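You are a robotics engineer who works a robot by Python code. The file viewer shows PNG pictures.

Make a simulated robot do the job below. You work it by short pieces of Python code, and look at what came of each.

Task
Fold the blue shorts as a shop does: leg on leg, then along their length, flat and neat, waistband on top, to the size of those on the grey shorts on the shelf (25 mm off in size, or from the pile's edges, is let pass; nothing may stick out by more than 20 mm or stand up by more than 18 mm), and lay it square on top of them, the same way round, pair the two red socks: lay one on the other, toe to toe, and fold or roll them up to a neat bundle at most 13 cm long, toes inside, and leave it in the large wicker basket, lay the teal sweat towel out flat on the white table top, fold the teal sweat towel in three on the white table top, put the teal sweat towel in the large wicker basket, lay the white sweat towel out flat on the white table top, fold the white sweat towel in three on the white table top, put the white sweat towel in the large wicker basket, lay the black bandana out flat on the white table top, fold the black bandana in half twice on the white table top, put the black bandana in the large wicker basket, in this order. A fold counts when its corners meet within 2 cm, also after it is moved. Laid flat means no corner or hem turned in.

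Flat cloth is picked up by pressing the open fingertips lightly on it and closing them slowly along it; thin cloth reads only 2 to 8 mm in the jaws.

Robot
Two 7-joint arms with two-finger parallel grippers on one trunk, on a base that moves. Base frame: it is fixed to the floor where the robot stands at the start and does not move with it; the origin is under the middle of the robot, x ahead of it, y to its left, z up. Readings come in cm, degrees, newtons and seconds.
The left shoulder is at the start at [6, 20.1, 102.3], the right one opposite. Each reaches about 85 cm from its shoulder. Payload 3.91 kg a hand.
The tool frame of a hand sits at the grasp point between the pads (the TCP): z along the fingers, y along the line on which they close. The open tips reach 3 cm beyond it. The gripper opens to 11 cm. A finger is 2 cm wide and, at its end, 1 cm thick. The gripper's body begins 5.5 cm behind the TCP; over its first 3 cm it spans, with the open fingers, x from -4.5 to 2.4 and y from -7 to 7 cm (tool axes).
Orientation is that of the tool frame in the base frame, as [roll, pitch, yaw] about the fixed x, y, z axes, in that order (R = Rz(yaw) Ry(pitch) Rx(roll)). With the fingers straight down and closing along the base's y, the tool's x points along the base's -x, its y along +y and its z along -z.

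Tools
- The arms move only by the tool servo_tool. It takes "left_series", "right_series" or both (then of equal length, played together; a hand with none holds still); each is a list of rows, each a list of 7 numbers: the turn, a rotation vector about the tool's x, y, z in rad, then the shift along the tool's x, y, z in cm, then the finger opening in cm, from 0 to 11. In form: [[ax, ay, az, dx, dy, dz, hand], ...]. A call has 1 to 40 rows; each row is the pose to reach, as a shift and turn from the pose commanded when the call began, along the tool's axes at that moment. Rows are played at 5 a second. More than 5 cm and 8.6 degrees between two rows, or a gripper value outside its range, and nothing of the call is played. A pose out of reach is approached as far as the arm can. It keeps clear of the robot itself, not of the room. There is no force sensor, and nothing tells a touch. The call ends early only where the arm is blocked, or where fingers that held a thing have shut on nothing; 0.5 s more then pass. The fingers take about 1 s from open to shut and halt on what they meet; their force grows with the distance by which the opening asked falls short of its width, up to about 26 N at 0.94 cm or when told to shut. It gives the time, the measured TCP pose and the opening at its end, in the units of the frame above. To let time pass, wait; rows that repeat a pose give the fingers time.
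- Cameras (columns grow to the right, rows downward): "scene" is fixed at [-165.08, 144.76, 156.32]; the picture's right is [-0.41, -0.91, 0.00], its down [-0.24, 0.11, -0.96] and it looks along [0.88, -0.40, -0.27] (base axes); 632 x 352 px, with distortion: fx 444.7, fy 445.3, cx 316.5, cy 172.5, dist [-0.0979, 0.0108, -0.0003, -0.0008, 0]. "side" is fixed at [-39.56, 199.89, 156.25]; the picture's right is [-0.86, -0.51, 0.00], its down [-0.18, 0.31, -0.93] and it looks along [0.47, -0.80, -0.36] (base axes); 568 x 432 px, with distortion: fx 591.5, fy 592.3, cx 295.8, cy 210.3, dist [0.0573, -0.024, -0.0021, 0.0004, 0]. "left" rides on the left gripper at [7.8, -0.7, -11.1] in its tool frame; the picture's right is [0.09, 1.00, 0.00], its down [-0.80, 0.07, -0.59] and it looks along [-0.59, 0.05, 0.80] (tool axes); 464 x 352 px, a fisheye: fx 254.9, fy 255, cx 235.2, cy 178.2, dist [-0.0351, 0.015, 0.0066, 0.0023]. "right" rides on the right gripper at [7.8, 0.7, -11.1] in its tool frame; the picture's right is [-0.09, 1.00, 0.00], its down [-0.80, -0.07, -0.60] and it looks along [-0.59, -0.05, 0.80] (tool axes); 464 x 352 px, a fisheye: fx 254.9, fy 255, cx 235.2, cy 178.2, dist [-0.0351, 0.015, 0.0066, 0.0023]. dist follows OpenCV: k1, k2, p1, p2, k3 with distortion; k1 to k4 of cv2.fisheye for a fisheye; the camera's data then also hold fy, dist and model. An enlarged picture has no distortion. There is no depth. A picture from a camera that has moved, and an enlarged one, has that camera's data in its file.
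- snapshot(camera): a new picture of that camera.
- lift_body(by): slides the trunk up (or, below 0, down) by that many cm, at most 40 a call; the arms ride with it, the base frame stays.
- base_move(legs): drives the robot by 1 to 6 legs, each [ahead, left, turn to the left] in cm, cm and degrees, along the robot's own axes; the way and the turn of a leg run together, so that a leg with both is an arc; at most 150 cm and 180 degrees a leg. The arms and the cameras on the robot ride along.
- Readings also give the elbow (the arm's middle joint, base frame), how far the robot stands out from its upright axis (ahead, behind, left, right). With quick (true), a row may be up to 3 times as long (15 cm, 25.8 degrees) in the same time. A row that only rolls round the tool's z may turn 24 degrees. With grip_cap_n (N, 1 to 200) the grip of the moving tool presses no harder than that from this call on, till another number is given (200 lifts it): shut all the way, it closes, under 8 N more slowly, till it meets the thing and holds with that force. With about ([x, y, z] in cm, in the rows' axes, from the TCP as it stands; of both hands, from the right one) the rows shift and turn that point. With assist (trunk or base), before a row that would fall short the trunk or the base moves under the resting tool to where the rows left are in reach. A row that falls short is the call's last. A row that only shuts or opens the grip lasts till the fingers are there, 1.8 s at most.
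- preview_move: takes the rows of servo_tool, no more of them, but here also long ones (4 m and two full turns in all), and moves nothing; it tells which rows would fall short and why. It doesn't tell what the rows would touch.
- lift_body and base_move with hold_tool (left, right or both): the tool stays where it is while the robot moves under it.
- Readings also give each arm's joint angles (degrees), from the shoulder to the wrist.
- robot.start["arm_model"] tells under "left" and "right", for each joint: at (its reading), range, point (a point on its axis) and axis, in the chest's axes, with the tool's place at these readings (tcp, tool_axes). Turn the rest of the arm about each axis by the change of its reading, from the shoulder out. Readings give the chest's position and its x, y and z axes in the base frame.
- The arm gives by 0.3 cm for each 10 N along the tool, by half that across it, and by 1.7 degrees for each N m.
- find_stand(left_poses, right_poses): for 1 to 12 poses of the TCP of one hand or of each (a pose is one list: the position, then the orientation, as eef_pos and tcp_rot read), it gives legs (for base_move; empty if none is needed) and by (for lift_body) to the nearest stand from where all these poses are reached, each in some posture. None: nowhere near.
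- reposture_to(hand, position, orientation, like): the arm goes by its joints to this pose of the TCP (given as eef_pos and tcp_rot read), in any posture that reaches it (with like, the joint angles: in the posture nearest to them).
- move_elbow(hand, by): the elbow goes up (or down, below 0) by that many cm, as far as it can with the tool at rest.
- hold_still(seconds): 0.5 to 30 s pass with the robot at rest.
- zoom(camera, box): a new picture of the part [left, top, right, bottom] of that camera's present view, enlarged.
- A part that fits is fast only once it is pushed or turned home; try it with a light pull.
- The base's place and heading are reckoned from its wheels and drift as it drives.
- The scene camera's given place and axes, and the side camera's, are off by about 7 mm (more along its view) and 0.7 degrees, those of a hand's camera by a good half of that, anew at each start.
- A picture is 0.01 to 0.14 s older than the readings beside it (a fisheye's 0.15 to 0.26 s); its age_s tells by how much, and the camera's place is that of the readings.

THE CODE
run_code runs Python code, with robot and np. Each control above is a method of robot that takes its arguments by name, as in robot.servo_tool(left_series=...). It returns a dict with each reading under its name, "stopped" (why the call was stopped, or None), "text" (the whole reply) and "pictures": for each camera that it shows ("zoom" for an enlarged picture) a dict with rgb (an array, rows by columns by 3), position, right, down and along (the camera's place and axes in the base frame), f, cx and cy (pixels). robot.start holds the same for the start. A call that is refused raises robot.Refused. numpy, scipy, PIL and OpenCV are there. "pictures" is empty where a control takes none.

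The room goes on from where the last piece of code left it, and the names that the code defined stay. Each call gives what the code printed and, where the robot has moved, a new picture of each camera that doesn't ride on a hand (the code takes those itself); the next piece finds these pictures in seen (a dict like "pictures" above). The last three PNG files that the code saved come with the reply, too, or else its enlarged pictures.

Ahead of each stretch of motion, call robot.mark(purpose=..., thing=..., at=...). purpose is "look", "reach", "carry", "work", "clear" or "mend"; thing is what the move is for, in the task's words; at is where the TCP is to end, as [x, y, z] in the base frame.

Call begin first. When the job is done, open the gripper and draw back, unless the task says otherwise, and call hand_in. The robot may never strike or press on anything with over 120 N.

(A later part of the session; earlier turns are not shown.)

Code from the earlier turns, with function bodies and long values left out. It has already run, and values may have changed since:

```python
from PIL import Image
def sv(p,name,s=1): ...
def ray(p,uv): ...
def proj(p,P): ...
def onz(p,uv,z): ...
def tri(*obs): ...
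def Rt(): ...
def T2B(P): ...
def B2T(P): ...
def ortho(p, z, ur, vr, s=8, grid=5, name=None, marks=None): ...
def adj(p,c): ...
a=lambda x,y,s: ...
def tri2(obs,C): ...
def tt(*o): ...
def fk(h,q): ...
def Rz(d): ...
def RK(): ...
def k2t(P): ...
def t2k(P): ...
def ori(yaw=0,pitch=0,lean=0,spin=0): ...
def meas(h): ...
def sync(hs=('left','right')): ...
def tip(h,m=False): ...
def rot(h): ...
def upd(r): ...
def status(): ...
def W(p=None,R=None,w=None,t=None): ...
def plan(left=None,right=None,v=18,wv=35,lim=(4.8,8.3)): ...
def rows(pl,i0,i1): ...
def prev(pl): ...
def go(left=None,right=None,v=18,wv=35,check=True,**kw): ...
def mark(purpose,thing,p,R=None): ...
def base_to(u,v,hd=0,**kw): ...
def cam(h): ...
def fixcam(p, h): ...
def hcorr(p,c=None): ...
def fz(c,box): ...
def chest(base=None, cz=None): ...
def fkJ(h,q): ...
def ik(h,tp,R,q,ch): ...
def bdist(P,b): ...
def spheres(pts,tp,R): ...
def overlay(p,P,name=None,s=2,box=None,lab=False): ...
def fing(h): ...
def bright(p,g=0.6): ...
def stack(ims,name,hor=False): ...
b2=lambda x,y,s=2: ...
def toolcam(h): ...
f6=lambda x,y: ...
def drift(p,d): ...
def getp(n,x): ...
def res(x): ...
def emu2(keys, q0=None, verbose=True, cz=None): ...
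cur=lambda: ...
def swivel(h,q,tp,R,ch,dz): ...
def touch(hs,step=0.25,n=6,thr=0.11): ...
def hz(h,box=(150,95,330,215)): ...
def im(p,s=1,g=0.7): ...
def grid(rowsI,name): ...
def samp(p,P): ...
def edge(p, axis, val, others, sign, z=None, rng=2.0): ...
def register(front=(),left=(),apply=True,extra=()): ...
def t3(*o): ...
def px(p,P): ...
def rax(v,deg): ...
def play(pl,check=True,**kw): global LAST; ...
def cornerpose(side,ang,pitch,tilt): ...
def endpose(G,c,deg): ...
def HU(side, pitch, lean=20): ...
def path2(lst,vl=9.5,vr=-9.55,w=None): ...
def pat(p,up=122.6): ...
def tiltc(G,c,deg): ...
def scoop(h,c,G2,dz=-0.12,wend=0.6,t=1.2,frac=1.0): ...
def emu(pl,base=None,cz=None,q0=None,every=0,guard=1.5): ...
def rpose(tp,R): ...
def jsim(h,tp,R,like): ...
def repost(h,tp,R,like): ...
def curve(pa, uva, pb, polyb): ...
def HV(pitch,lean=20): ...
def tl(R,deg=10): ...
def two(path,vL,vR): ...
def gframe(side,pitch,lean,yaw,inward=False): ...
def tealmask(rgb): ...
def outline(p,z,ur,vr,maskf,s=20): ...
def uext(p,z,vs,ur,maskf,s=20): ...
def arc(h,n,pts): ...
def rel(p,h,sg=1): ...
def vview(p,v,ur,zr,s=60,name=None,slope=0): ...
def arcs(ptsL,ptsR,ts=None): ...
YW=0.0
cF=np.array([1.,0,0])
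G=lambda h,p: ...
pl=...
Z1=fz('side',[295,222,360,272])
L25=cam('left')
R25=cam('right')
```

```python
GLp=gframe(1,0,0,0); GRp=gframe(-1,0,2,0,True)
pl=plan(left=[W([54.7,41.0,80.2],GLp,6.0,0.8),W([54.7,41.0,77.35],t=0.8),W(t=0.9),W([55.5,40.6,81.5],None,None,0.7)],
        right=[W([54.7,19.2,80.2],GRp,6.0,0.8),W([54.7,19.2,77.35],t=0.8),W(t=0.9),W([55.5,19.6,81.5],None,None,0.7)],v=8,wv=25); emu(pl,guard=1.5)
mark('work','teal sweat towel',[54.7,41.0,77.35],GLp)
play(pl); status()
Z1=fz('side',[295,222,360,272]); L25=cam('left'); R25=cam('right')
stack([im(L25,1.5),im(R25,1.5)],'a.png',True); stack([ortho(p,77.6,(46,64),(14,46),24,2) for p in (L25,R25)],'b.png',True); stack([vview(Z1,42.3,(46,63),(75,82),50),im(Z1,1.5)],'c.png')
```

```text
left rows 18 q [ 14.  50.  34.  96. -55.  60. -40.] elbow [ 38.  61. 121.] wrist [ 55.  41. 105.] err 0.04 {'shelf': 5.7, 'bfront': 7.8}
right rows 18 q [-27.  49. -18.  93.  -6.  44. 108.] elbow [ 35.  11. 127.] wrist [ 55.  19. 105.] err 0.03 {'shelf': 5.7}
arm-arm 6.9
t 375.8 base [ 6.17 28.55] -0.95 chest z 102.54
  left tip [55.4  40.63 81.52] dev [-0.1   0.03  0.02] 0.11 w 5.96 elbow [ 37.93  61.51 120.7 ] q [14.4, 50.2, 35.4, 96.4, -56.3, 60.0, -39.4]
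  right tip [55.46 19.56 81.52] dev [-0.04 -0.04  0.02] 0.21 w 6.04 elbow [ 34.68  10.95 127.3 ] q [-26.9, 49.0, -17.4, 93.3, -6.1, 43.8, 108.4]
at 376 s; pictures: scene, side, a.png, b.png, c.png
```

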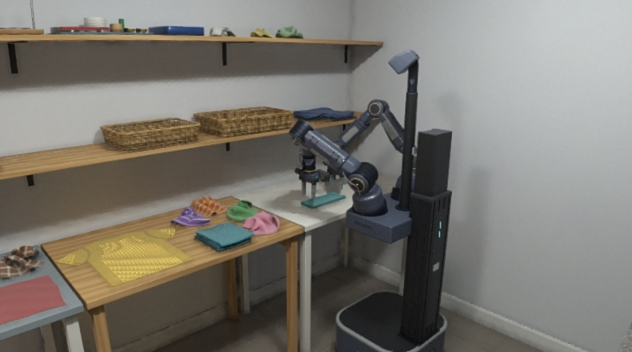

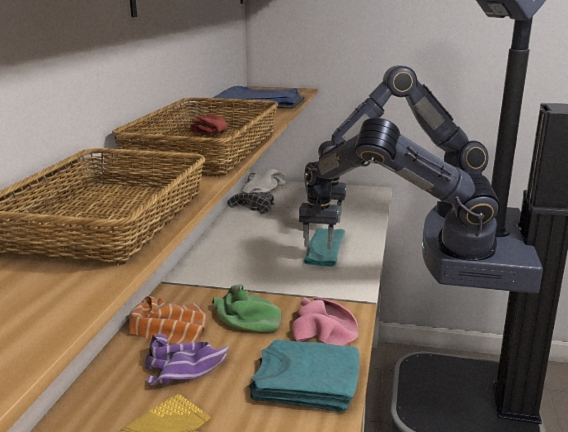

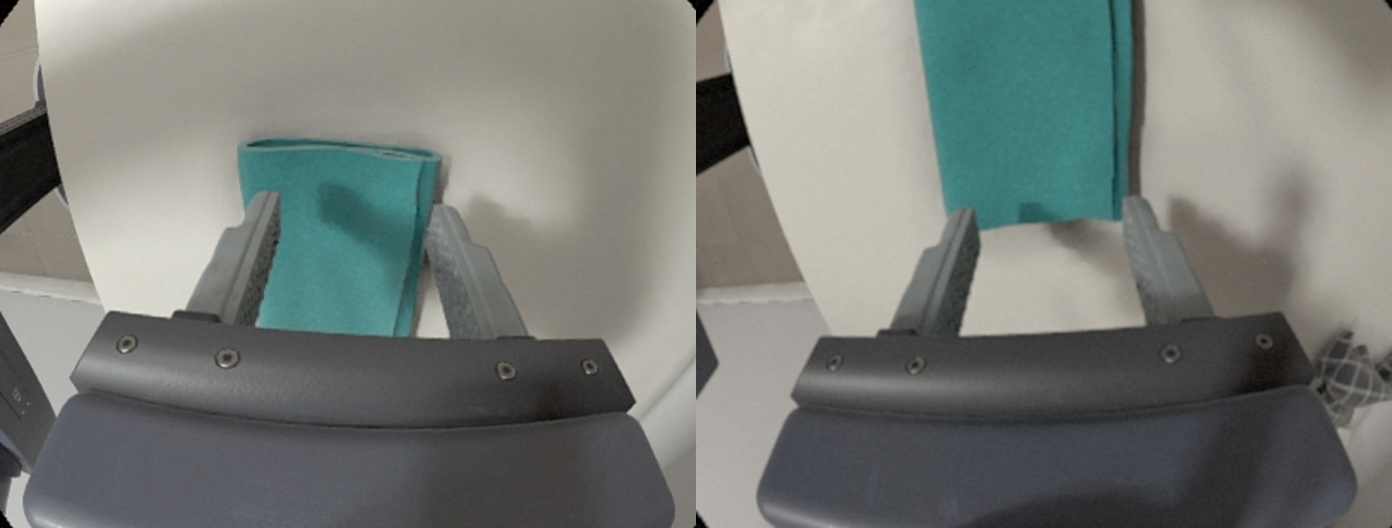

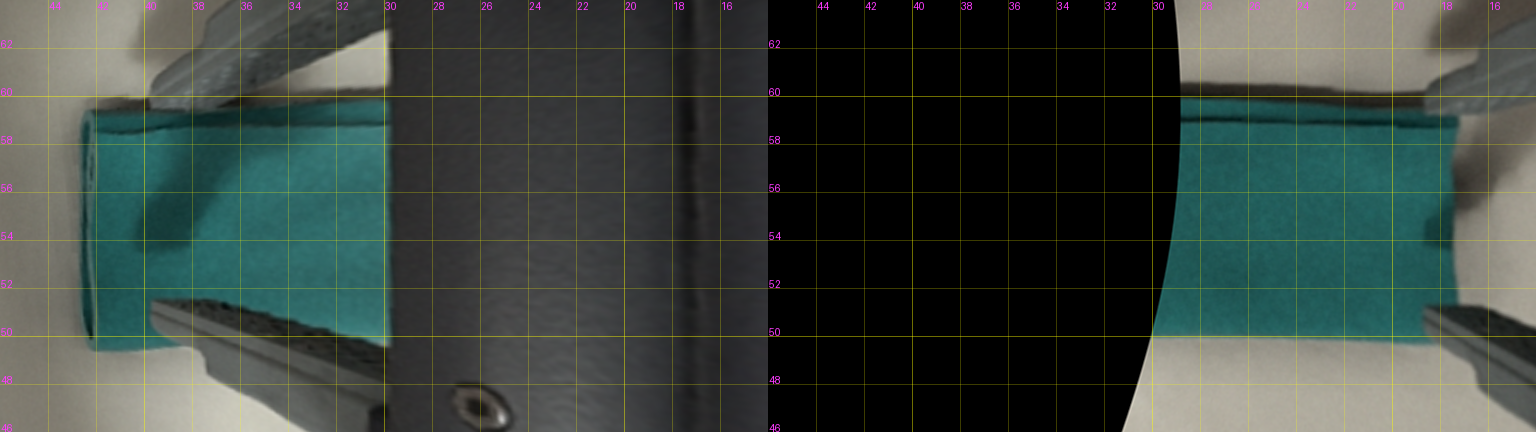

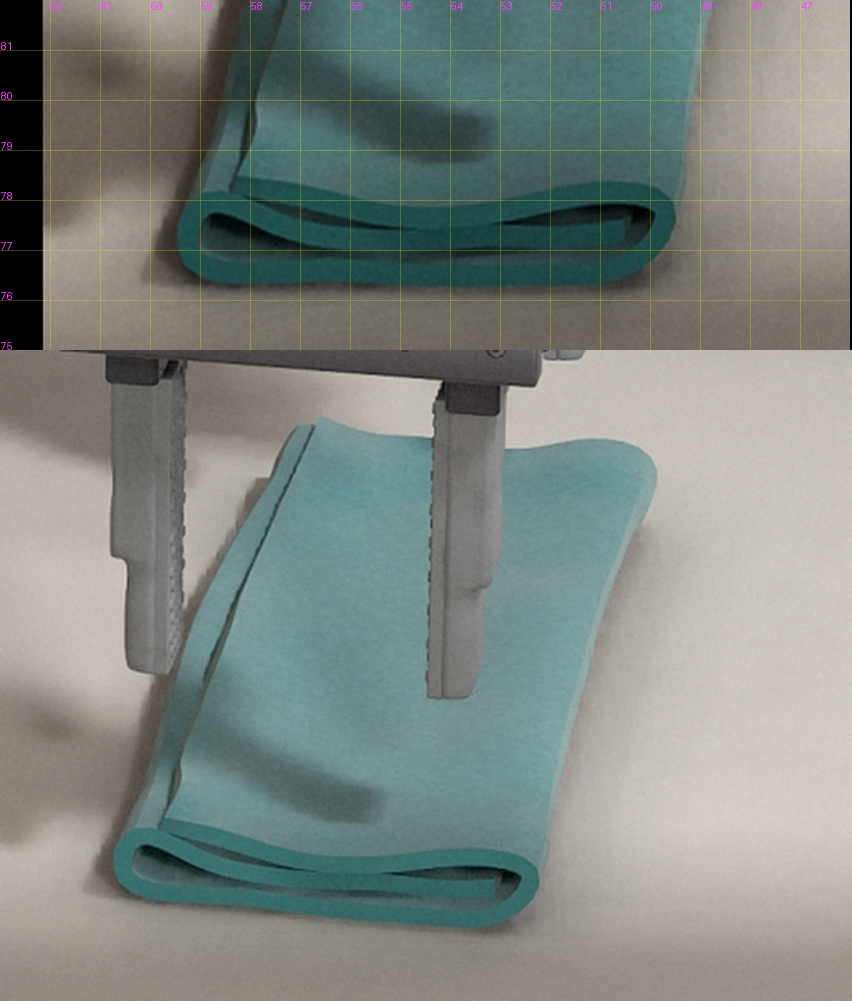

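```python
def pinway(h,P,c,seq,Gf,wstop=0.8):
    # P: pad edge of the pinning finger; c outward; seq: (rise angle of outer finger, opening, time); Gf(angle)->R
    out=[]
    for th,w,t in seq:
        y=np.cos(np.radians(th))*c+np.array([0,0,np.sin(np.radians(th))])
        out.append(W(P+max(w,wstop)/2*y,Gf(th),w,t))
    return out
GfL=lambda th:gframe(1,th,2,0); GfR=lambda th:gframe(-1,th,5,0,True)
PL=np.array([59.45-3.2,40.2,77.28]); PR=np.array([59.25-3.2,19.9,77.32])
l=pinway('left',PL,cF,[(-17,3.9,0.6)],GfL); r=pinway('right',PR,cF,[(-17,3.9,0.6)],GfR)
pl=plan(left=[W(l[0]['p']+[0.4,0,2.4],l[0]['R'],3.9)]+l,right=[W(r[0]['p']+[0.4,0,2.4],r[0]['R'],3.9)]+r,v=8,wv=25); emu(pl)
mark('reach','teal sweat towel',l[0]['p'],l[0]['R'])
play(pl); status()
Z1=fz('side',[290,232,345,272]); A_=vview(Z1,42.3,(48,64),(75,83),50)
seq=[(-16,3.1,0.4),(-6,2.6,0.7),(-3,1.7,0.6),(-3,0,0.6)]
try: go(left=pinway('left',PL,cF,seq,GfL),right=pinway('right',PR,cF,seq,GfR),v=8,wv=25)
except RuntimeError as e: print(e)
status()
Z1=fz('side',[290,232,345,272]); LZ=hz('left',(150,70,320,220)); RZ=hz('right',(150,70,320,220))
stack([im(LZ,1.3),im(RZ,1.3)],'a.png',True); stack([A_,vview(Z1,42.3,(48,64),(75,83),50)],'b.png')
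```

```text
left rows 9 q [ 13.  67.  35.  71. -47.  77. -54.] elbow [ 43.  59. 112.] wrist [65. 41. 99.] err 0.04 {'shelf': 5.3, 'table': 7.0, 'bfront': 7.7}
right rows 9 q [-16.  65. -12.  68.  -0.  66. 102.] elbow [ 42.  11. 119.] wrist [65. 18. 99.] err 0.03 {'shelf': 4.8, 'table': 6.9}
arm-arm 6.9
t 377.9 base [ 6.17 28.55] -0.95 chest z 102.57
  left tip [58.08 40.21 76.87] dev [-0.04  0.01  0.16] 0.31 w 3.85 elbow [ 42.91  59.15 112.8 ] q [13.1, 66.5, 34.3, 71.8, -46.9, 76.7, -54.3]
  right tip [57.95 19.9  76.92] dev [0.04 0.   0.17] 0.37 w 3.92 elbow [ 41.2   10.89 119.1 ] q [-16.6, 64.7, -12.8, 69.2, -0.2, 65.8, 102.0]
t 386.4 base [ 6.17 28.55] -0.95 chest z 102.49
  left tip [56.6  40.21 77.31] dev [-0.05  0.01  0.05] 0.41 w 0.68 elbow [ 40.19  61.28 117.1 ] q [15.4, 57.2, 33.8, 90.9, -56.1, 58.8, -43.1]
  right tip [56.48 19.93 77.4 ] dev [0.03 0.03 0.1 ] 0.21 w 0.84 elbow [ 37.77  10.62 124.1 ] q [-21.5, 55.3, -14.9, 88.4, -2.4, 43.3, 103.7]
at 386 s; pictures: scene, side, a.png, b.png
```

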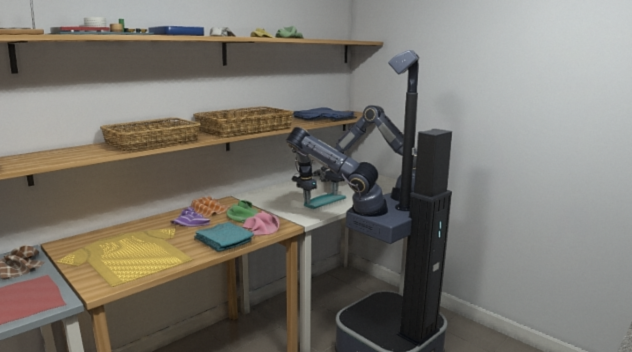

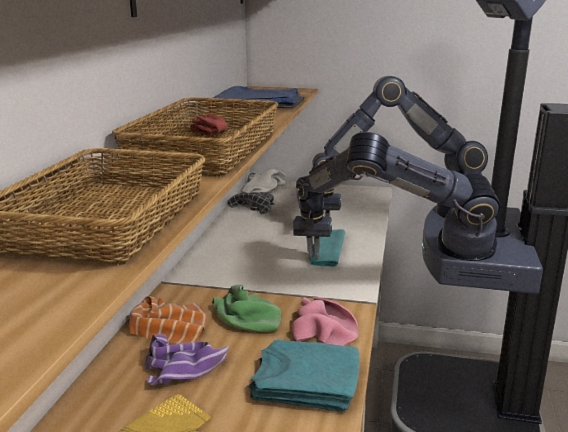

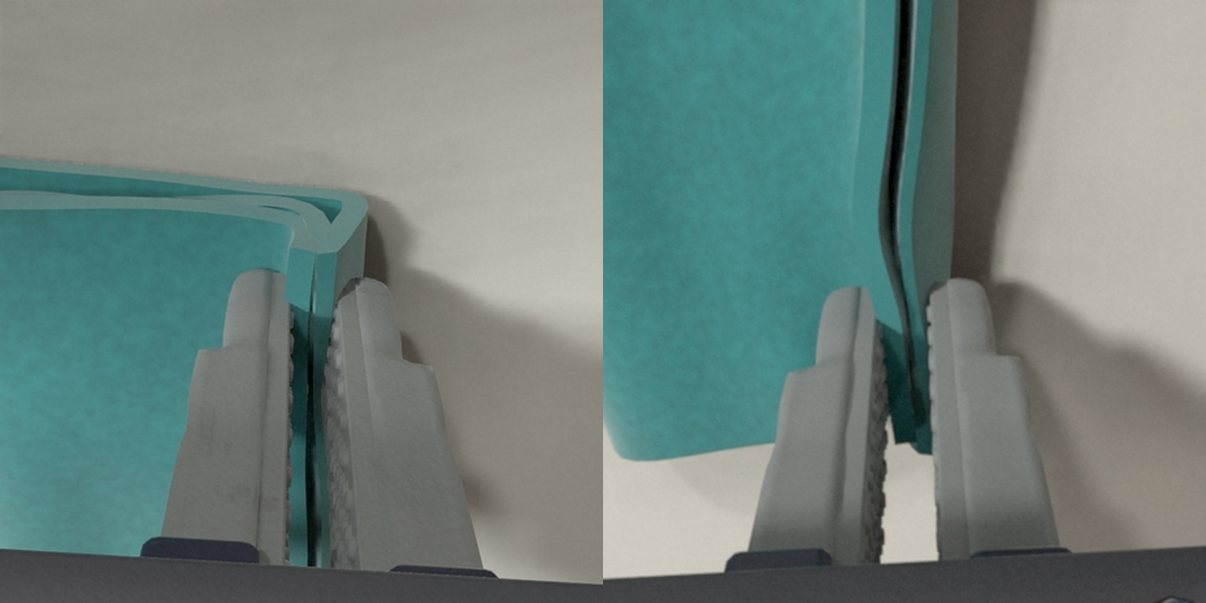

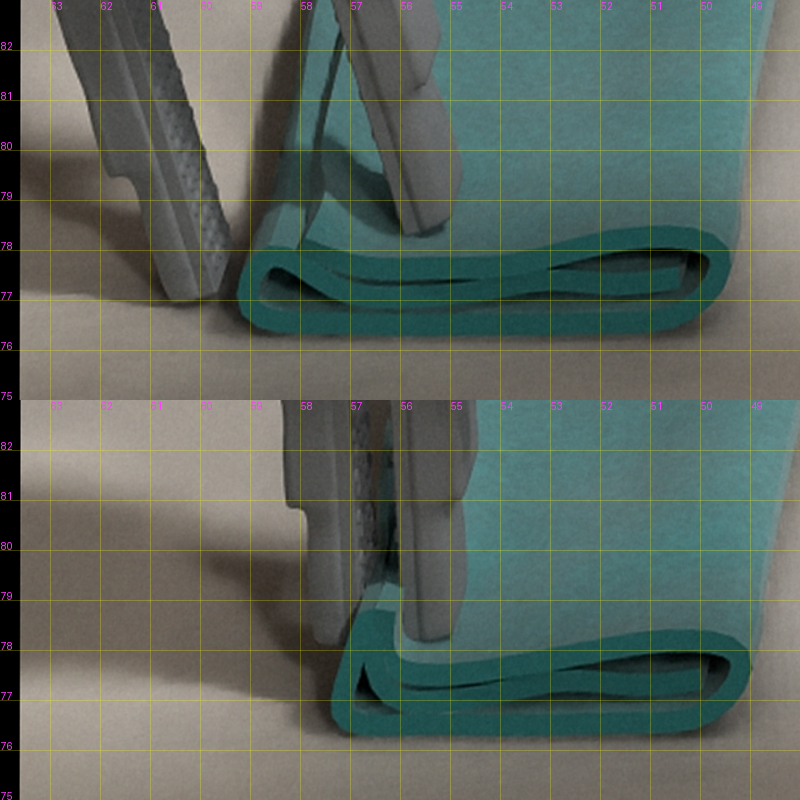

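```python
pl=plan(left=[W([54.5,40.2,84],GfL(5)),W([50,40.2,100],GfL(20)),W([50,40.2,121],GfL(40))],right=[W([54.3,19.9,84],GfR(5)),W([49.8,19.9,100],GfR(20)),W([49.8,19.9,121],GfR(40))],v=17,wv=30)
q=emu(pl)
b=[8.2,64.8,0]; dv=36.25
K=lambda u,z,p:(b,{'left':([u,40.2+dv,z],GfL(p)),'right':([u,19.9+dv,z],GfR(p))})
emu2([K(52,133,40),K(64,136.5,45),K(78,136,48),K(86.5,126,40),K(83,118.3,30)],q0=q,cz=114.4)
```

```text
left rows 16 q [ 20.  -6.  55.  96. -34.  65. -52.] elbow [ 10.  59. 135.] wrist [ 35.  41. 139.] err 0.02 {}
right rows 16 q [-68.   1. -24.  95. -38.  66. 134.] elbow [ 12.  -3. 134.] wrist [ 35.  18. 139.] err 0.02 {}
arm-arm 7.5
  [8.2, 64.8, 0] aa 7.5 err 0.0 {} [ 26.  97. 144.] [ 20.  41. 148.] [  9.  20.  57.  75. -60.  72. -48.] [-55.  17. -29.  74. -25.  57. 117.]
  [8.2, 64.8, 0] aa 7.5 err 0.0 {'upper': 3.9} [ 37.  92. 139.] [ 31.  47. 143.] [ -3.  42.  51.  45. -72.  72. -60.] [-35.  39. -24.  44. -11.  58. 103.]
  [8.2, 64.8, 0] aa 7.5 err 2.3 {'upper': 3.8, 'bfront': 5.8, 'bleft': 4.8} [ 44.  83. 130.] [ 44.  50. 129.] [-14.  65.  48.   7. -73.  76. -80.] [-18.  68. -19.   2.  -4.  77.  97.]
  [8.2, 64.8, 0] aa 7.5 err 0.0 {'shelf': 6.7, 'bfront': 1.3, 'bleft': 2.2} [ 44.  89. 130.] [ 41.  48. 135.] [ -3.  61.  49.  32. -70.  77. -68.] [-22.  58. -19.  30.  -4.  67.  99.]
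at 386 s; pictures: none, as the robot has not moved
```

```python
mark('carry','teal sweat towel',[83.7,76.4,118.3],GfL(30))
play(pl); status()
Z1=fz('side',[300,70,400,150]); sv(Z1,'a.png',1.5); L25=cam('left'); R25=cam('right'); stack([im(L25,1.5),im(R25,1.5)],'b.png',True)
for u,p in [(83.7,30),(83.7,27),(84.5,32)]:
    emu2([K(52,133,40),K(64,136,50),K(78,135.5,55),K(86,126,50),K(u+1,121,p+8),K(u,118.3,p)],cz=114.4); print()
```

```text
t 390.1 base [ 6.17 28.55] -0.95 chest z 102.47
  left tip [ 49.79  40.17 120.98] dev [-0.21 -0.03 -0.02] 0.13 w 0.66 elbow [  9.67  59.2  134.4 ] q [15.5, -5.5, 51.7, 96.6, -34.7, 65.0, -51.3]
  right tip [ 49.65  19.85 121.03] dev [-0.15 -0.05  0.03] 0.38 w 0.8 elbow [ 11.79  -3.21 134.3 ] q [-64.0, 0.5, -20.0, 94.8, -37.8, 65.7, 134.0]
  [8.2, 64.8, 0] aa 7.5 err 0.0 {} [ 23.  97. 145.] [ 19.  39. 147.] [ 10.  16.  53.  82. -60.  63. -45.] [-54.  14. -25.  81. -34.  51. 123.]
  [8.2, 64.8, 0] aa 7.5 err 0.0 {'upper': 7.1} [ 34.  94. 140.] [ 29.  45. 145.] [  1.  37.  47.  58. -73.  60. -52.] [-36.  34. -21.  56. -20.  44. 109.]
  [8.2, 64.8, 0] aa 7.5 err 0.0 {'upper': 7.2, 'bfront': 3.6, 'bleft': 3.5} [ 41.  91. 134.] [ 38.  47. 138.] [ -1.  53.  45.  43. -74.  58. -60.] [-24.  50. -16.  41. -14.  45. 103.]
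  [8.2, 64.8, 0] aa 7.5 err 0.0 {'bfront': 2.2, 'bleft': 2.3} [ 43.  90. 132.] [ 40.  48. 136.] [ -3.  58.  46.  35. -69.  69. -66.] [-21.  55. -14.  33. -11.  58. 101.]
  [8.2, 64.8, 0] aa 7.5 err 0.0 {'shelf': 6.7, 'bfront': 2.0, 'bleft': 2.2} [ 44.  88. 130.] [ 42.  48. 133.] [ -5.  62.  46.  27. -67.  77. -70.] [-19.  61. -13.  25.  -9.  69. 100.]

  [8.2, 64.8, 0] aa 7.5 err 0.0 {} [ 23.  97. 145.] [ 19.  39. 147.] [ 10.  16.  53.  82. -60.  63. -45.] [-54.  14. -25.  81. -34.  51. 123.]
  [8.2, 64.8, 0] aa 7.5 err 0.0 {'upper': 7.1} [ 34.  94. 140.] [ 29.  45. 145.] [  1.  37.  47.  58. -73.  60. -52.] [-36.  34. -21.  56. -20.  44. 109.]
  [8.2, 64.8, 0] aa 7.5 err 0.0 {'upper': 7.2, 'bfront': 3.6, 'bleft': 3.5} [ 41.  91. 134.] [ 38.  47. 138.] [ -1.  53.  45.  43. -74.  58. -60.] [-24.  50. -16.  41. -14.  45. 103.]
  [8.2, 64.8, 0] aa 7.5 err 0.0 {'bfront': 2.7, 'bleft': 2.5} [ 43.  88. 131.] [ 41.  48. 134.] [ -5.  60.  46.  28. -69.  73. -70.] [-20.  59. -13.  25. -10.  66. 100.]
  [8.2, 64.8, 0] aa 7.5 err 0.0 {'shelf': 7.1, 'bfront': 2.4, 'bleft': 2.2} [ 45.  85. 129.] [ 44.  49. 130.] [ -9.  66.  46.  16. -67.  82. -76.] [-18.  66. -12.  12.  -9.  79.  99.]

  [8.2, 64.8, 0] aa 7.5 err 0.0 {} [ 23.  97. 145.] [ 19.  39. 147.] [ 10.  16.  53.  82. -60.  63. -45.] [-54.  14. -25.  81. -34.  51. 123.]
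  [8.2, 64.8, 0] aa 7.5 err 0.0 {'upper': 7.1} [ 34.  94. 140.] [ 29.  45. 145.] [  1.  37.  47.  58. -73.  60. -52.] [-36.  34. -21.  56. -20.  44. 109.]
  [8.2, 64.8, 0] aa 7.5 err 0.0 {'upper': 7.2, 'bfront': 3.6, 'bleft': 3.5} [ 41.  91. 134.] [ 38.  47. 138.] [ -1.  53.  45.  43. -74.  58. -60.] [-24.  50. -16.  41. -14.  45. 103.]
  [8.2, 64.8, 0] aa 7.5 err 0.0 {'shelf': 7.6, 'bfront': 2.7, 'bleft': 2.2} [ 43.  90. 132.] [ 40.  48. 136.] [ -3.  58.  46.  36. -70.  66. -65.] [-21.  56. -14.  34. -11.  56. 101.]
  [8.2, 64.8, 0] aa 7.5 err 0.0 {'shelf': 6.3, 'bfront': 2.5, 'bleft': 2.2} [ 44.  88. 130.] [ 42.  48. 133.] [ -5.  62.  46.  28. -68.  74. -70.] [-19.  61. -13.  26. -10.  66. 100.]
at 390 s; pictures: scene, side, a.png, b.png
```

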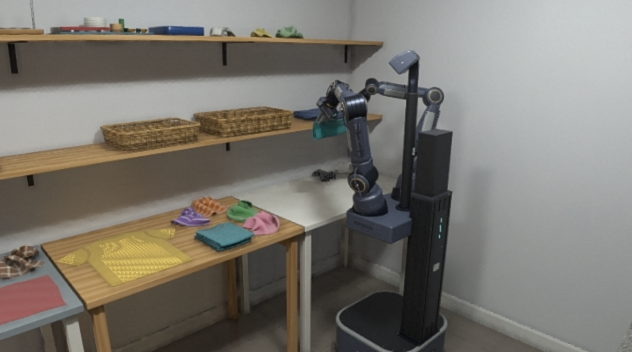

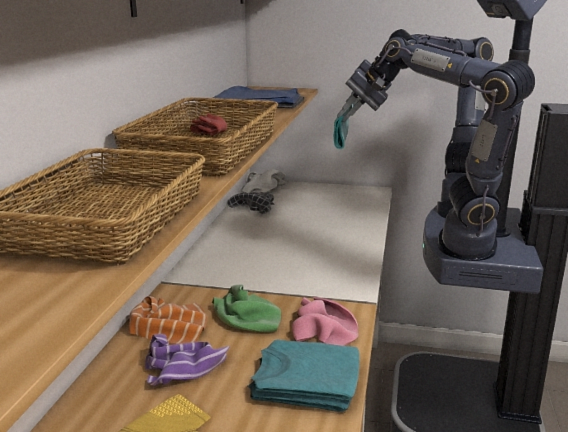

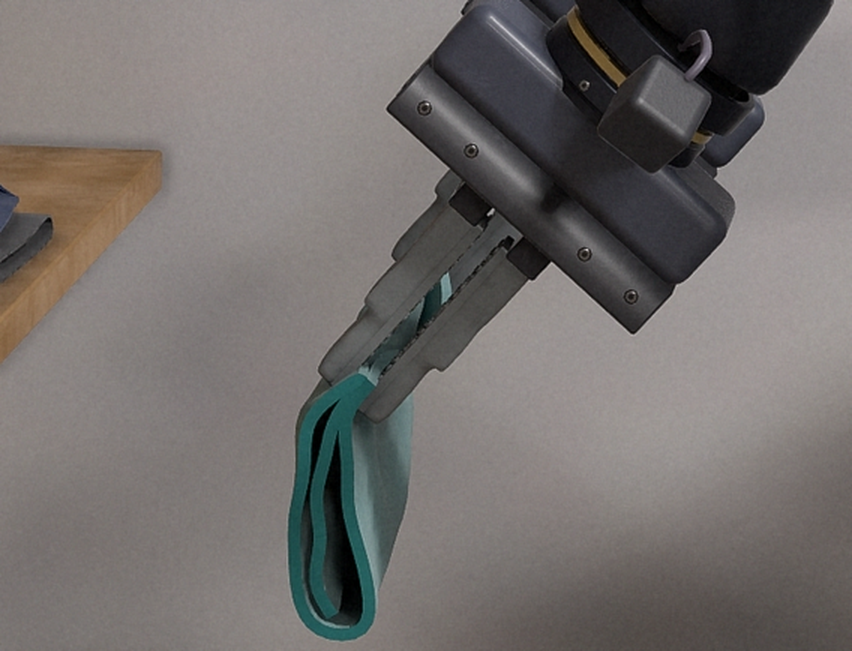

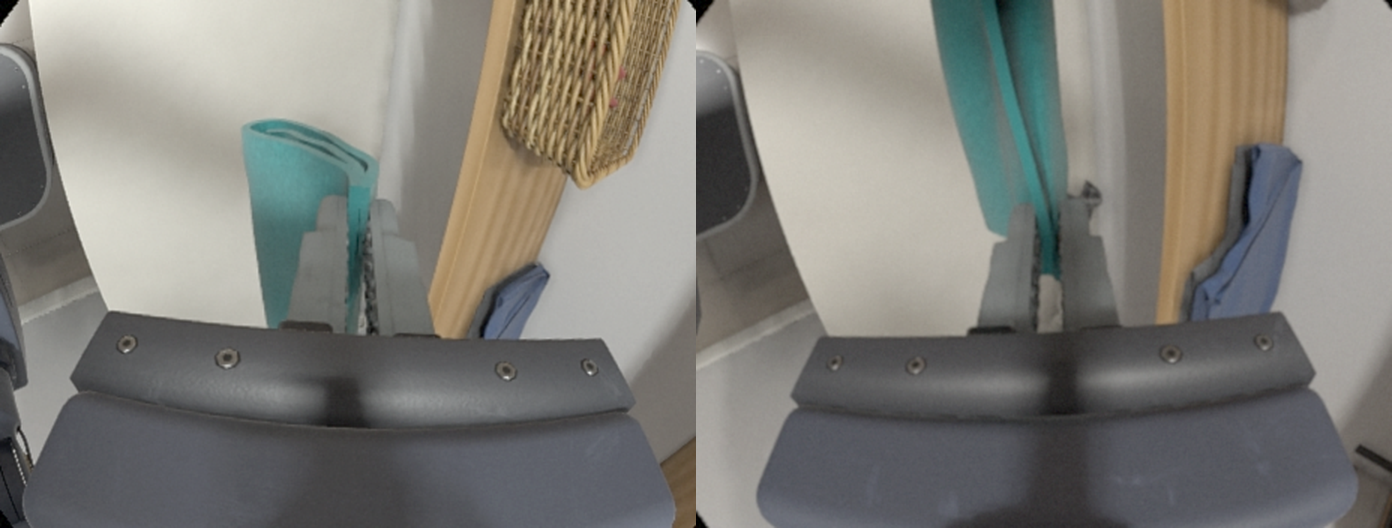

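```python
upd(robot.lift_body(by=11.9)); sync()
base_to(8.2,64.8,0); status()
L26=cam('left'); R26=cam('right'); stack([im(L26,1.5),im(R26,1.5)],'a.png',True)
stack([ortho(L26,76,(28,70),(30,100),10,5),ortho(R26,76,(28,70),(30,100),10,5)],'b.png',True)
stack([ortho(L26,125,(55,100),(30,100),10,5),ortho(R26,125,(55,100),(30,100),10,5)],'c.png',True)
```

```text
t 395.3 base [ 8.47 64.74] 0.25 chest z 114.45
  left tip [ 51.77  77.3  132.82] dev [0. 0. 0.] 0.0 w 0.66 elbow [ 11.03  95.26 146.4 ] q [18.3, -5.8, 53.9, 96.8, -34.2, 64.5, -51.8]
  right tip [ 52.    56.95 132.89] dev [0. 0. 0.] 0.0 w 0.8 elbow [ 14.56  33.16 146.3 ] q [-67.4, 0.6, -23.4, 95.1, -38.3, 65.4, 134.3]
at 396 s; pictures: scene, side, a.png, b.png, c.png
```

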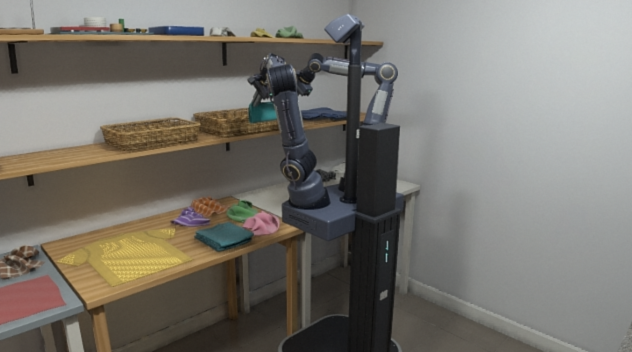

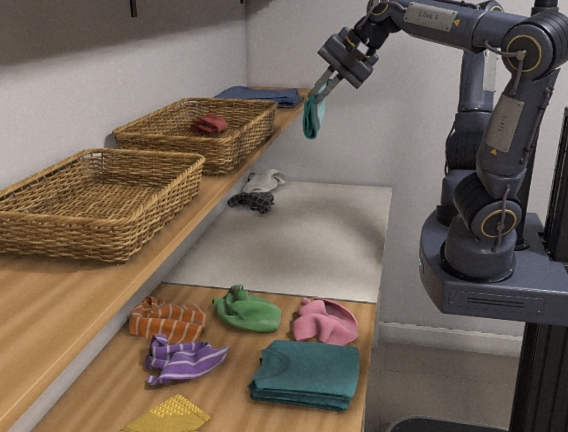

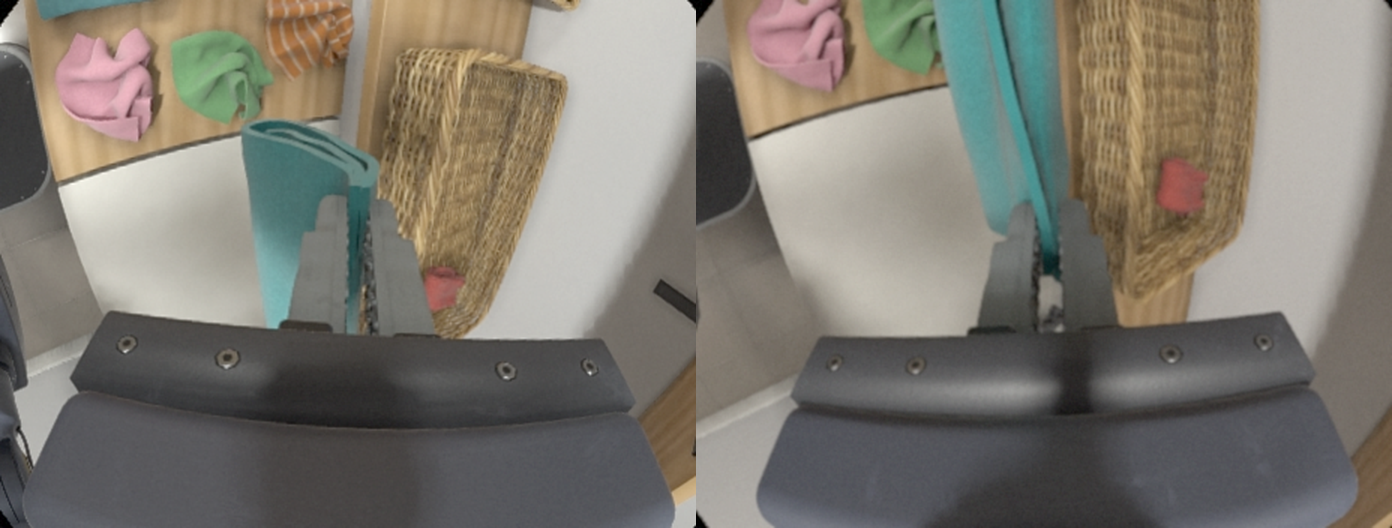

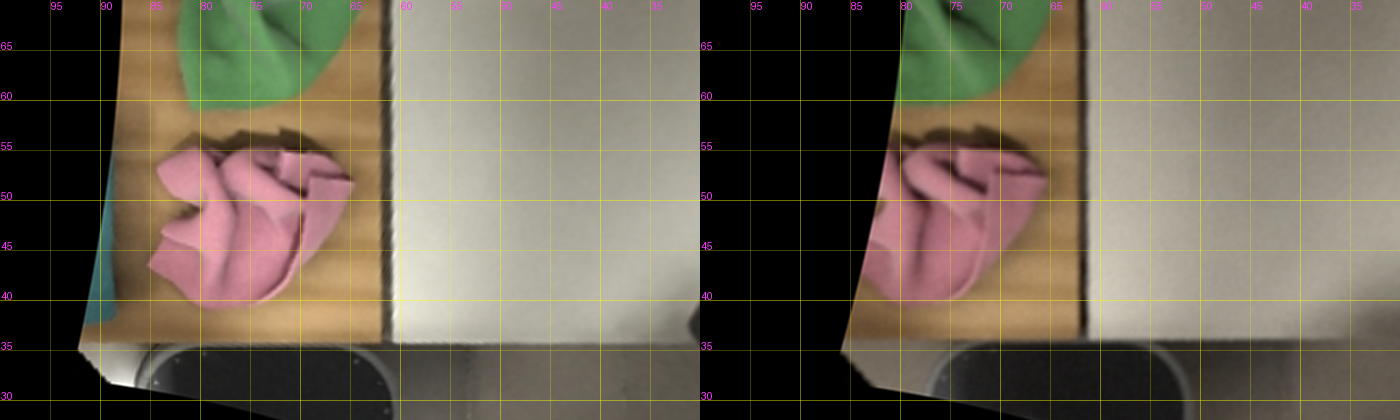

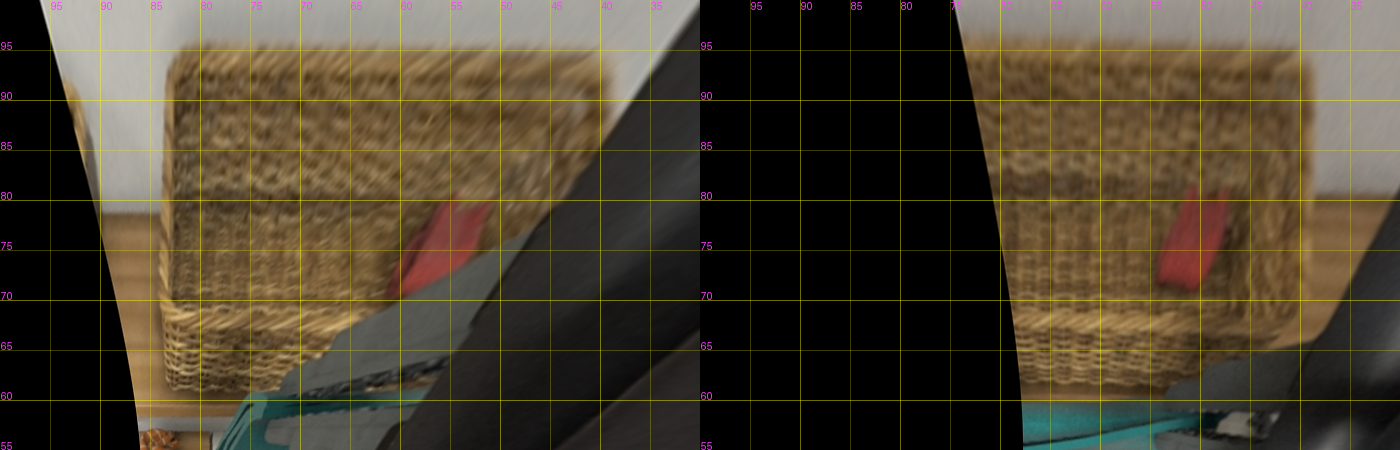

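```python
register([edge(L26,0,35.9,[35,45,55],1),edge(R26,0,35.9,[42,50,58],1)],[edge(L26,1,60.7,[42,52,62],-1,rng=2.0),edge(R26,1,60.7,[42,52,62],-1,rng=2.0)])
status()
vL,vR=76.0,55.7
def both(path,t=None):
    return dict(left=[W([u,vL,z],GfL(p),t=t) for u,z,p in path],right=[W([u,vR,z],GfR(p),t=t) for u,z,p in path])
pl=plan(**both([(63,136,48),(76,135.8,55),(84.5,129,52)]),v=15); emu(pl)
play(pl); status()
L27=cam('left'); R27=cam('right'); Z1=fz('side',[140,60,300,180]); stack([im(L27,1.5),im(R27,1.5)],'a.png',True); sv(Z1,'b.png',2)
stack([ortho(L27,116.8,(64,100),(36,86),14,2),ortho(R27,116.8,(64,100),(36,86),14,2)],'c.png',True)
```

```text
delta [-0.24 -0.16] -0.23 res [-0.23 -0.19  0.16  0.14  0.12 -0.24 -0.23 -0.22  0.26  0.22  0.23 -0.  ]
t 395.3 base [ 8.49 64.55] 0.02 chest z 114.45
  left tip [ 51.84  76.94 132.82] dev [0. 0. 0.] 0.0 w 0.66 elbow [ 11.17  95.06 146.4 ] q [18.3, -5.8, 53.9, 96.8, -34.2, 64.5, -51.8]
  right tip [ 51.98  56.59 132.89] dev [0. 0. 0.] 0.0 w 0.8 elbow [ 14.45  32.94 146.3 ] q [-67.4, 0.6, -23.4, 95.1, -38.3, 65.4, 134.3]
left rows 14 q [ -0.  49.  48.  47. -77.  59. -57.] elbow [ 40.  92. 135.] wrist [ 66.  77. 143.] err 0.02 {'upper': 6.6, 'bfront': 4.5, 'bleft': 5.6}
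right rows 14 q [-28.  46. -21.  45. -12.  44. 103.] elbow [ 36.  47. 140.] wrist [ 66.  54. 143.] err 0.02 {'upper': 6.6, 'bfront': 4.5}
arm-arm 7.5
t 399.0 base [ 8.49 64.55] 0.02 chest z 114.41
  left tip [ 84.49  75.95 129.  ] dev [-0.01 -0.05  0.  ] 0.13 w 0.66 elbow [ 39.54  92.06 135.7 ] q [-0.4, 48.1, 47.0, 47.8, -75.9, 58.7, -56.5]
  right tip [ 84.48  55.67 129.  ] dev [-0.02 -0.03 -0.  ] 0.21 w 0.79 elbow [ 35.32  46.65 140.9 ] q [-28.4, 44.8, -19.9, 46.8, -13.5, 42.8, 103.7]
at 399 s; pictures: scene, side, a.png, b.png, c.png
```

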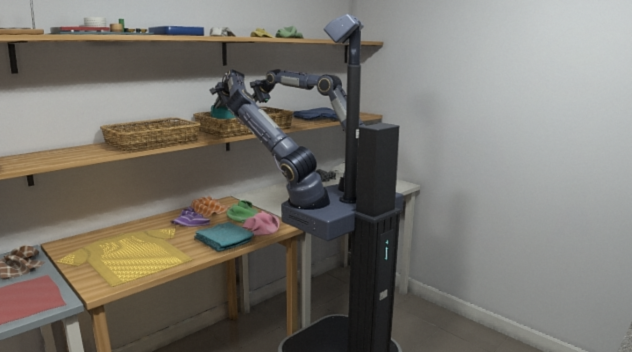

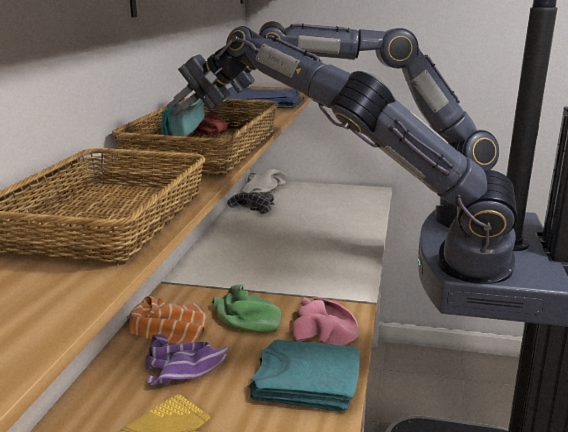

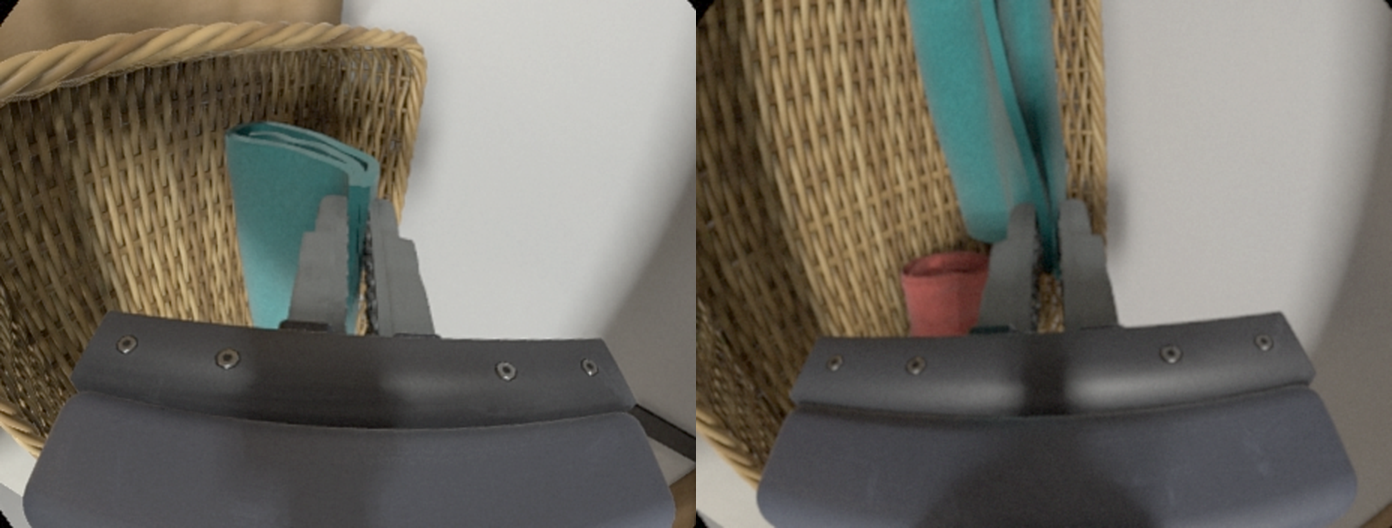

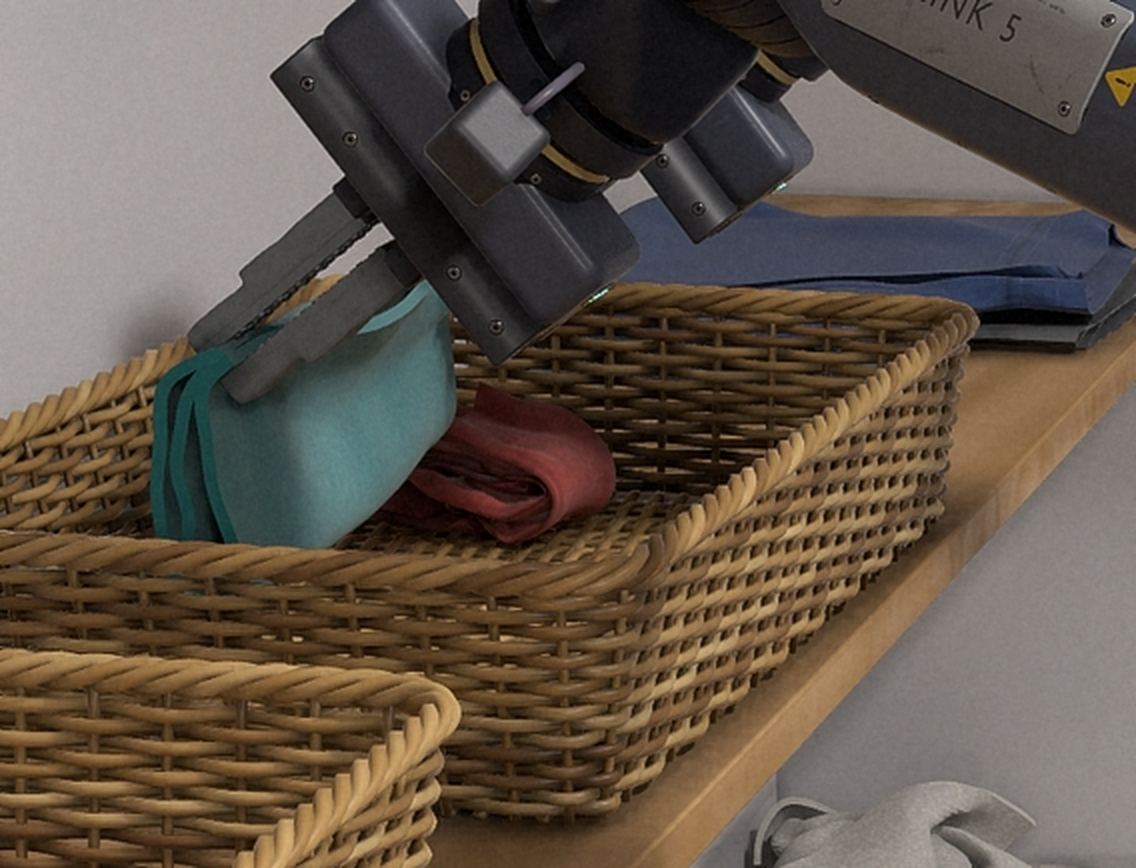

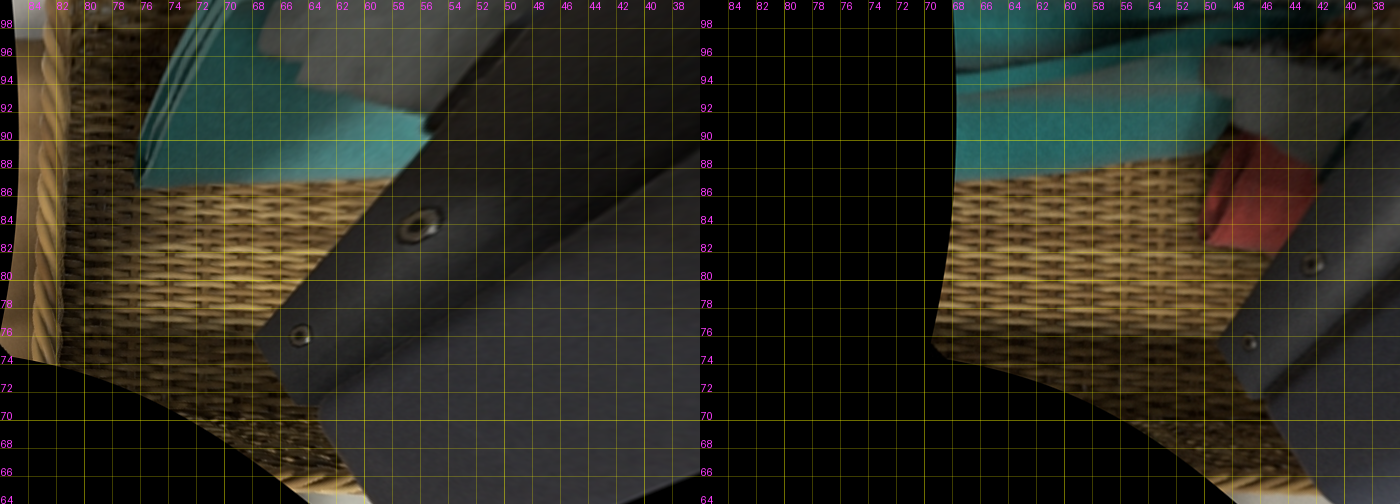

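```python
vL,vR=75.6,55.3
pl=plan(**both([(89,127.2,55),(89.8,125.2,55),(87,123.6,48),(84.8,121.3,38),(83.7,118.9,31)]),v=7,wv=22); emu(pl,guard=1.5)
play(pl); status()
L27=cam('left'); R27=cam('right'); Z1=fz('side',[140,80,260,170]); stack([im(L27,1.5),im(R27,1.5)],'a.png',True); sv(Z1,'b.png',1.5)
```

```text
left rows 14 q [ -4.  60.  48.  31. -69.  76. -67.] elbow [ 44.  88. 131.] wrist [ 72.  76. 139.] err 0.05 {'shelf': 7.2, 'bfront': 1.9, 'bleft': 3.0}
right rows 14 q [-21.  57. -15.  30.  -8.  66. 100.] elbow [ 41.  47. 135.] wrist [ 72.  53. 139.] err 0.05 {'shelf': 7.1, 'bfront': 1.9}
arm-arm 7.5
t 402.7 base [ 8.49 64.55] 0.02 chest z 114.41
  left tip [ 83.72  75.56 118.94] dev [ 0.02 -0.04  0.04] 0.29 w 0.66 elbow [ 43.48  88.15 131.3 ] q [-4.5, 59.6, 45.1, 31.8, -66.9, 75.2, -67.1]
  right tip [ 83.81  55.29 118.87] dev [ 0.11 -0.01 -0.03] 0.11 w 0.78 elbow [ 40.96  47.33 135.  ] q [-20.6, 57.4, -15.5, 30.0, -7.4, 66.2, 99.5]
at 403 s; pictures: scene, side, a.png, b.png
```

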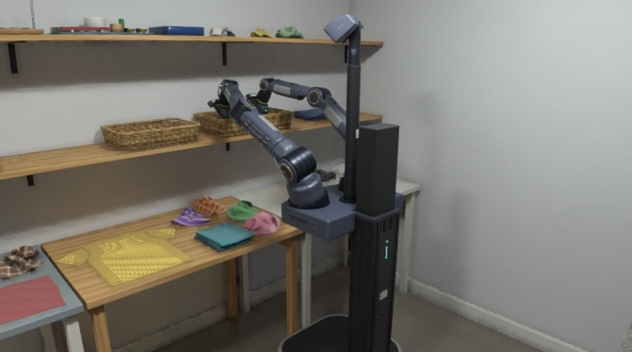

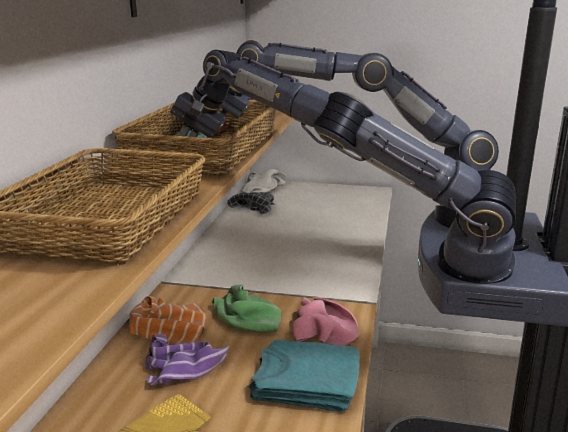

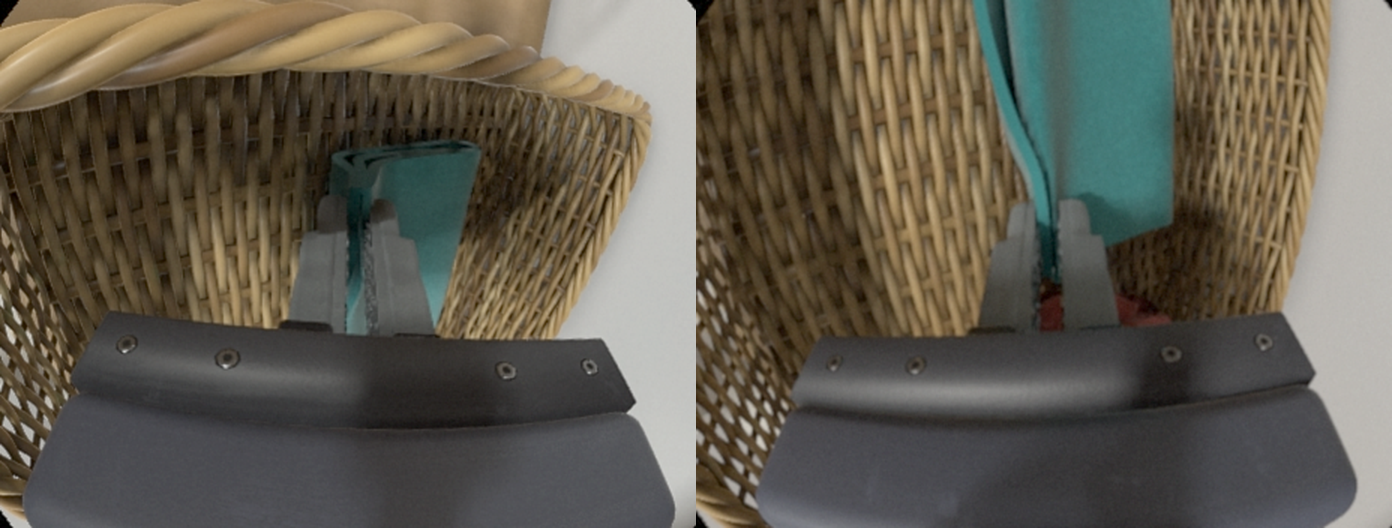

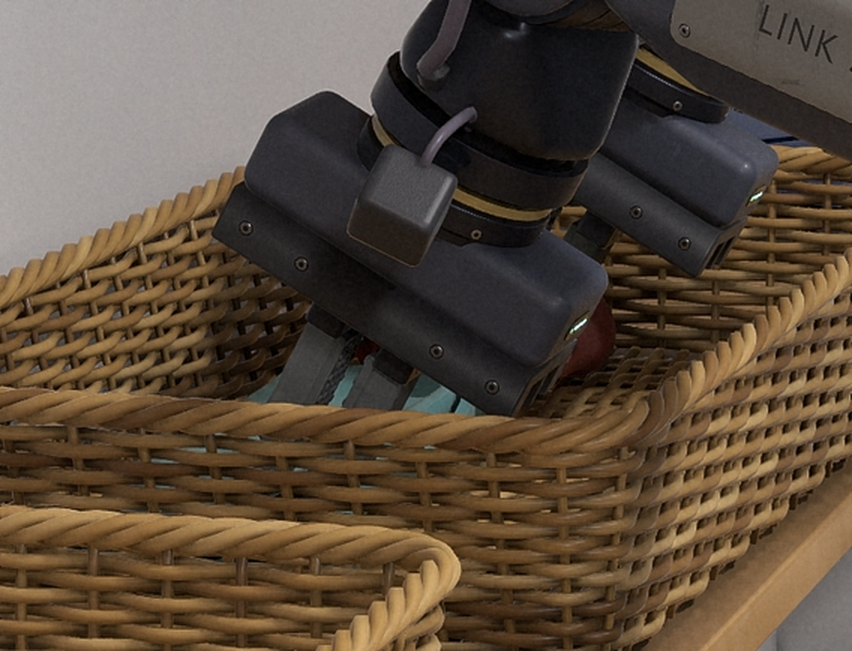

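```python
print(B2T(onz(L27,[b2(478,148,1.5)],118)),B2T(onz(R27,[b2(1172-696,222,1.5)],118)))
pl=plan(left=[W([83.5,vL,119.0],GfL(30),2.8,0.8),W([82.4,vL,122],GfL(32),3,0.7),W([80,vL,128],GfL(42),3)],right=[W([83.5,vR,119.0],GfR(30),2.8,0.8),W([82.4,vR,122],GfR(32),3,0.7),W([80,vR,128],GfR(42),3)],v=8,wv=22); emu(pl,guard=0.8)
mark('clear','teal sweat towel',[80,vL,128],GfL(42))
play(pl); status()
L27=cam('left'); R27=cam('right'); LZ=hz('left',(130,40,330,220)); RZ=hz('right',(130,40,330,220)); stack([im(L27,1.5),im(R27,1.5)],'a.png',True); stack([im(LZ,1.6),im(RZ,1.6)],'b.png',True)
stack([ortho(L27,118.2,(72,98),(46,84),18,2),ortho(R27,118.2,(72,98),(46,84),18,2)],'c.png',True)
```

```text
[[ 91.53  77.6  118.  ]] [[ 92.5   52.34 118.  ]]
left rows 14 q [ -1.  45.  47.  49. -68.  69. -58.] elbow [ 39.  92. 137.] wrist [ 64.  76. 145.] err 0.02 {'shelf': 7.2, 'upper': 7.8, 'bfront': 1.5, 'bleft': 3.0}
right rows 14 q [-29.  42. -19.  48. -12.  55. 103.] elbow [ 34.  46. 142.] wrist [ 64.  53. 145.] err 0.02 {'shelf': 7.1, 'upper': 7.9, 'bfront': 1.5}
arm-arm 7.5
t 405.9 base [ 8.49 64.55] 0.02 chest z 114.46
  left tip [ 79.98  75.57 128.06] dev [-0.02 -0.03  0.06] 0.35 w 2.96 elbow [ 38.58  92.33 136.7 ] q [-0.6, 45.7, 48.4, 49.4, -69.7, 69.4, -57.9]
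  right tip [ 80.    55.28 128.01] dev [-0.   -0.02  0.01] 0.26 w 2.84 elbow [ 33.78  45.75 142.1 ] q [-29.3, 41.3, -19.0, 48.9, -11.9, 54.1, 103.0]
at 406 s; pictures: scene, side, a.png, b.png, c.png
```

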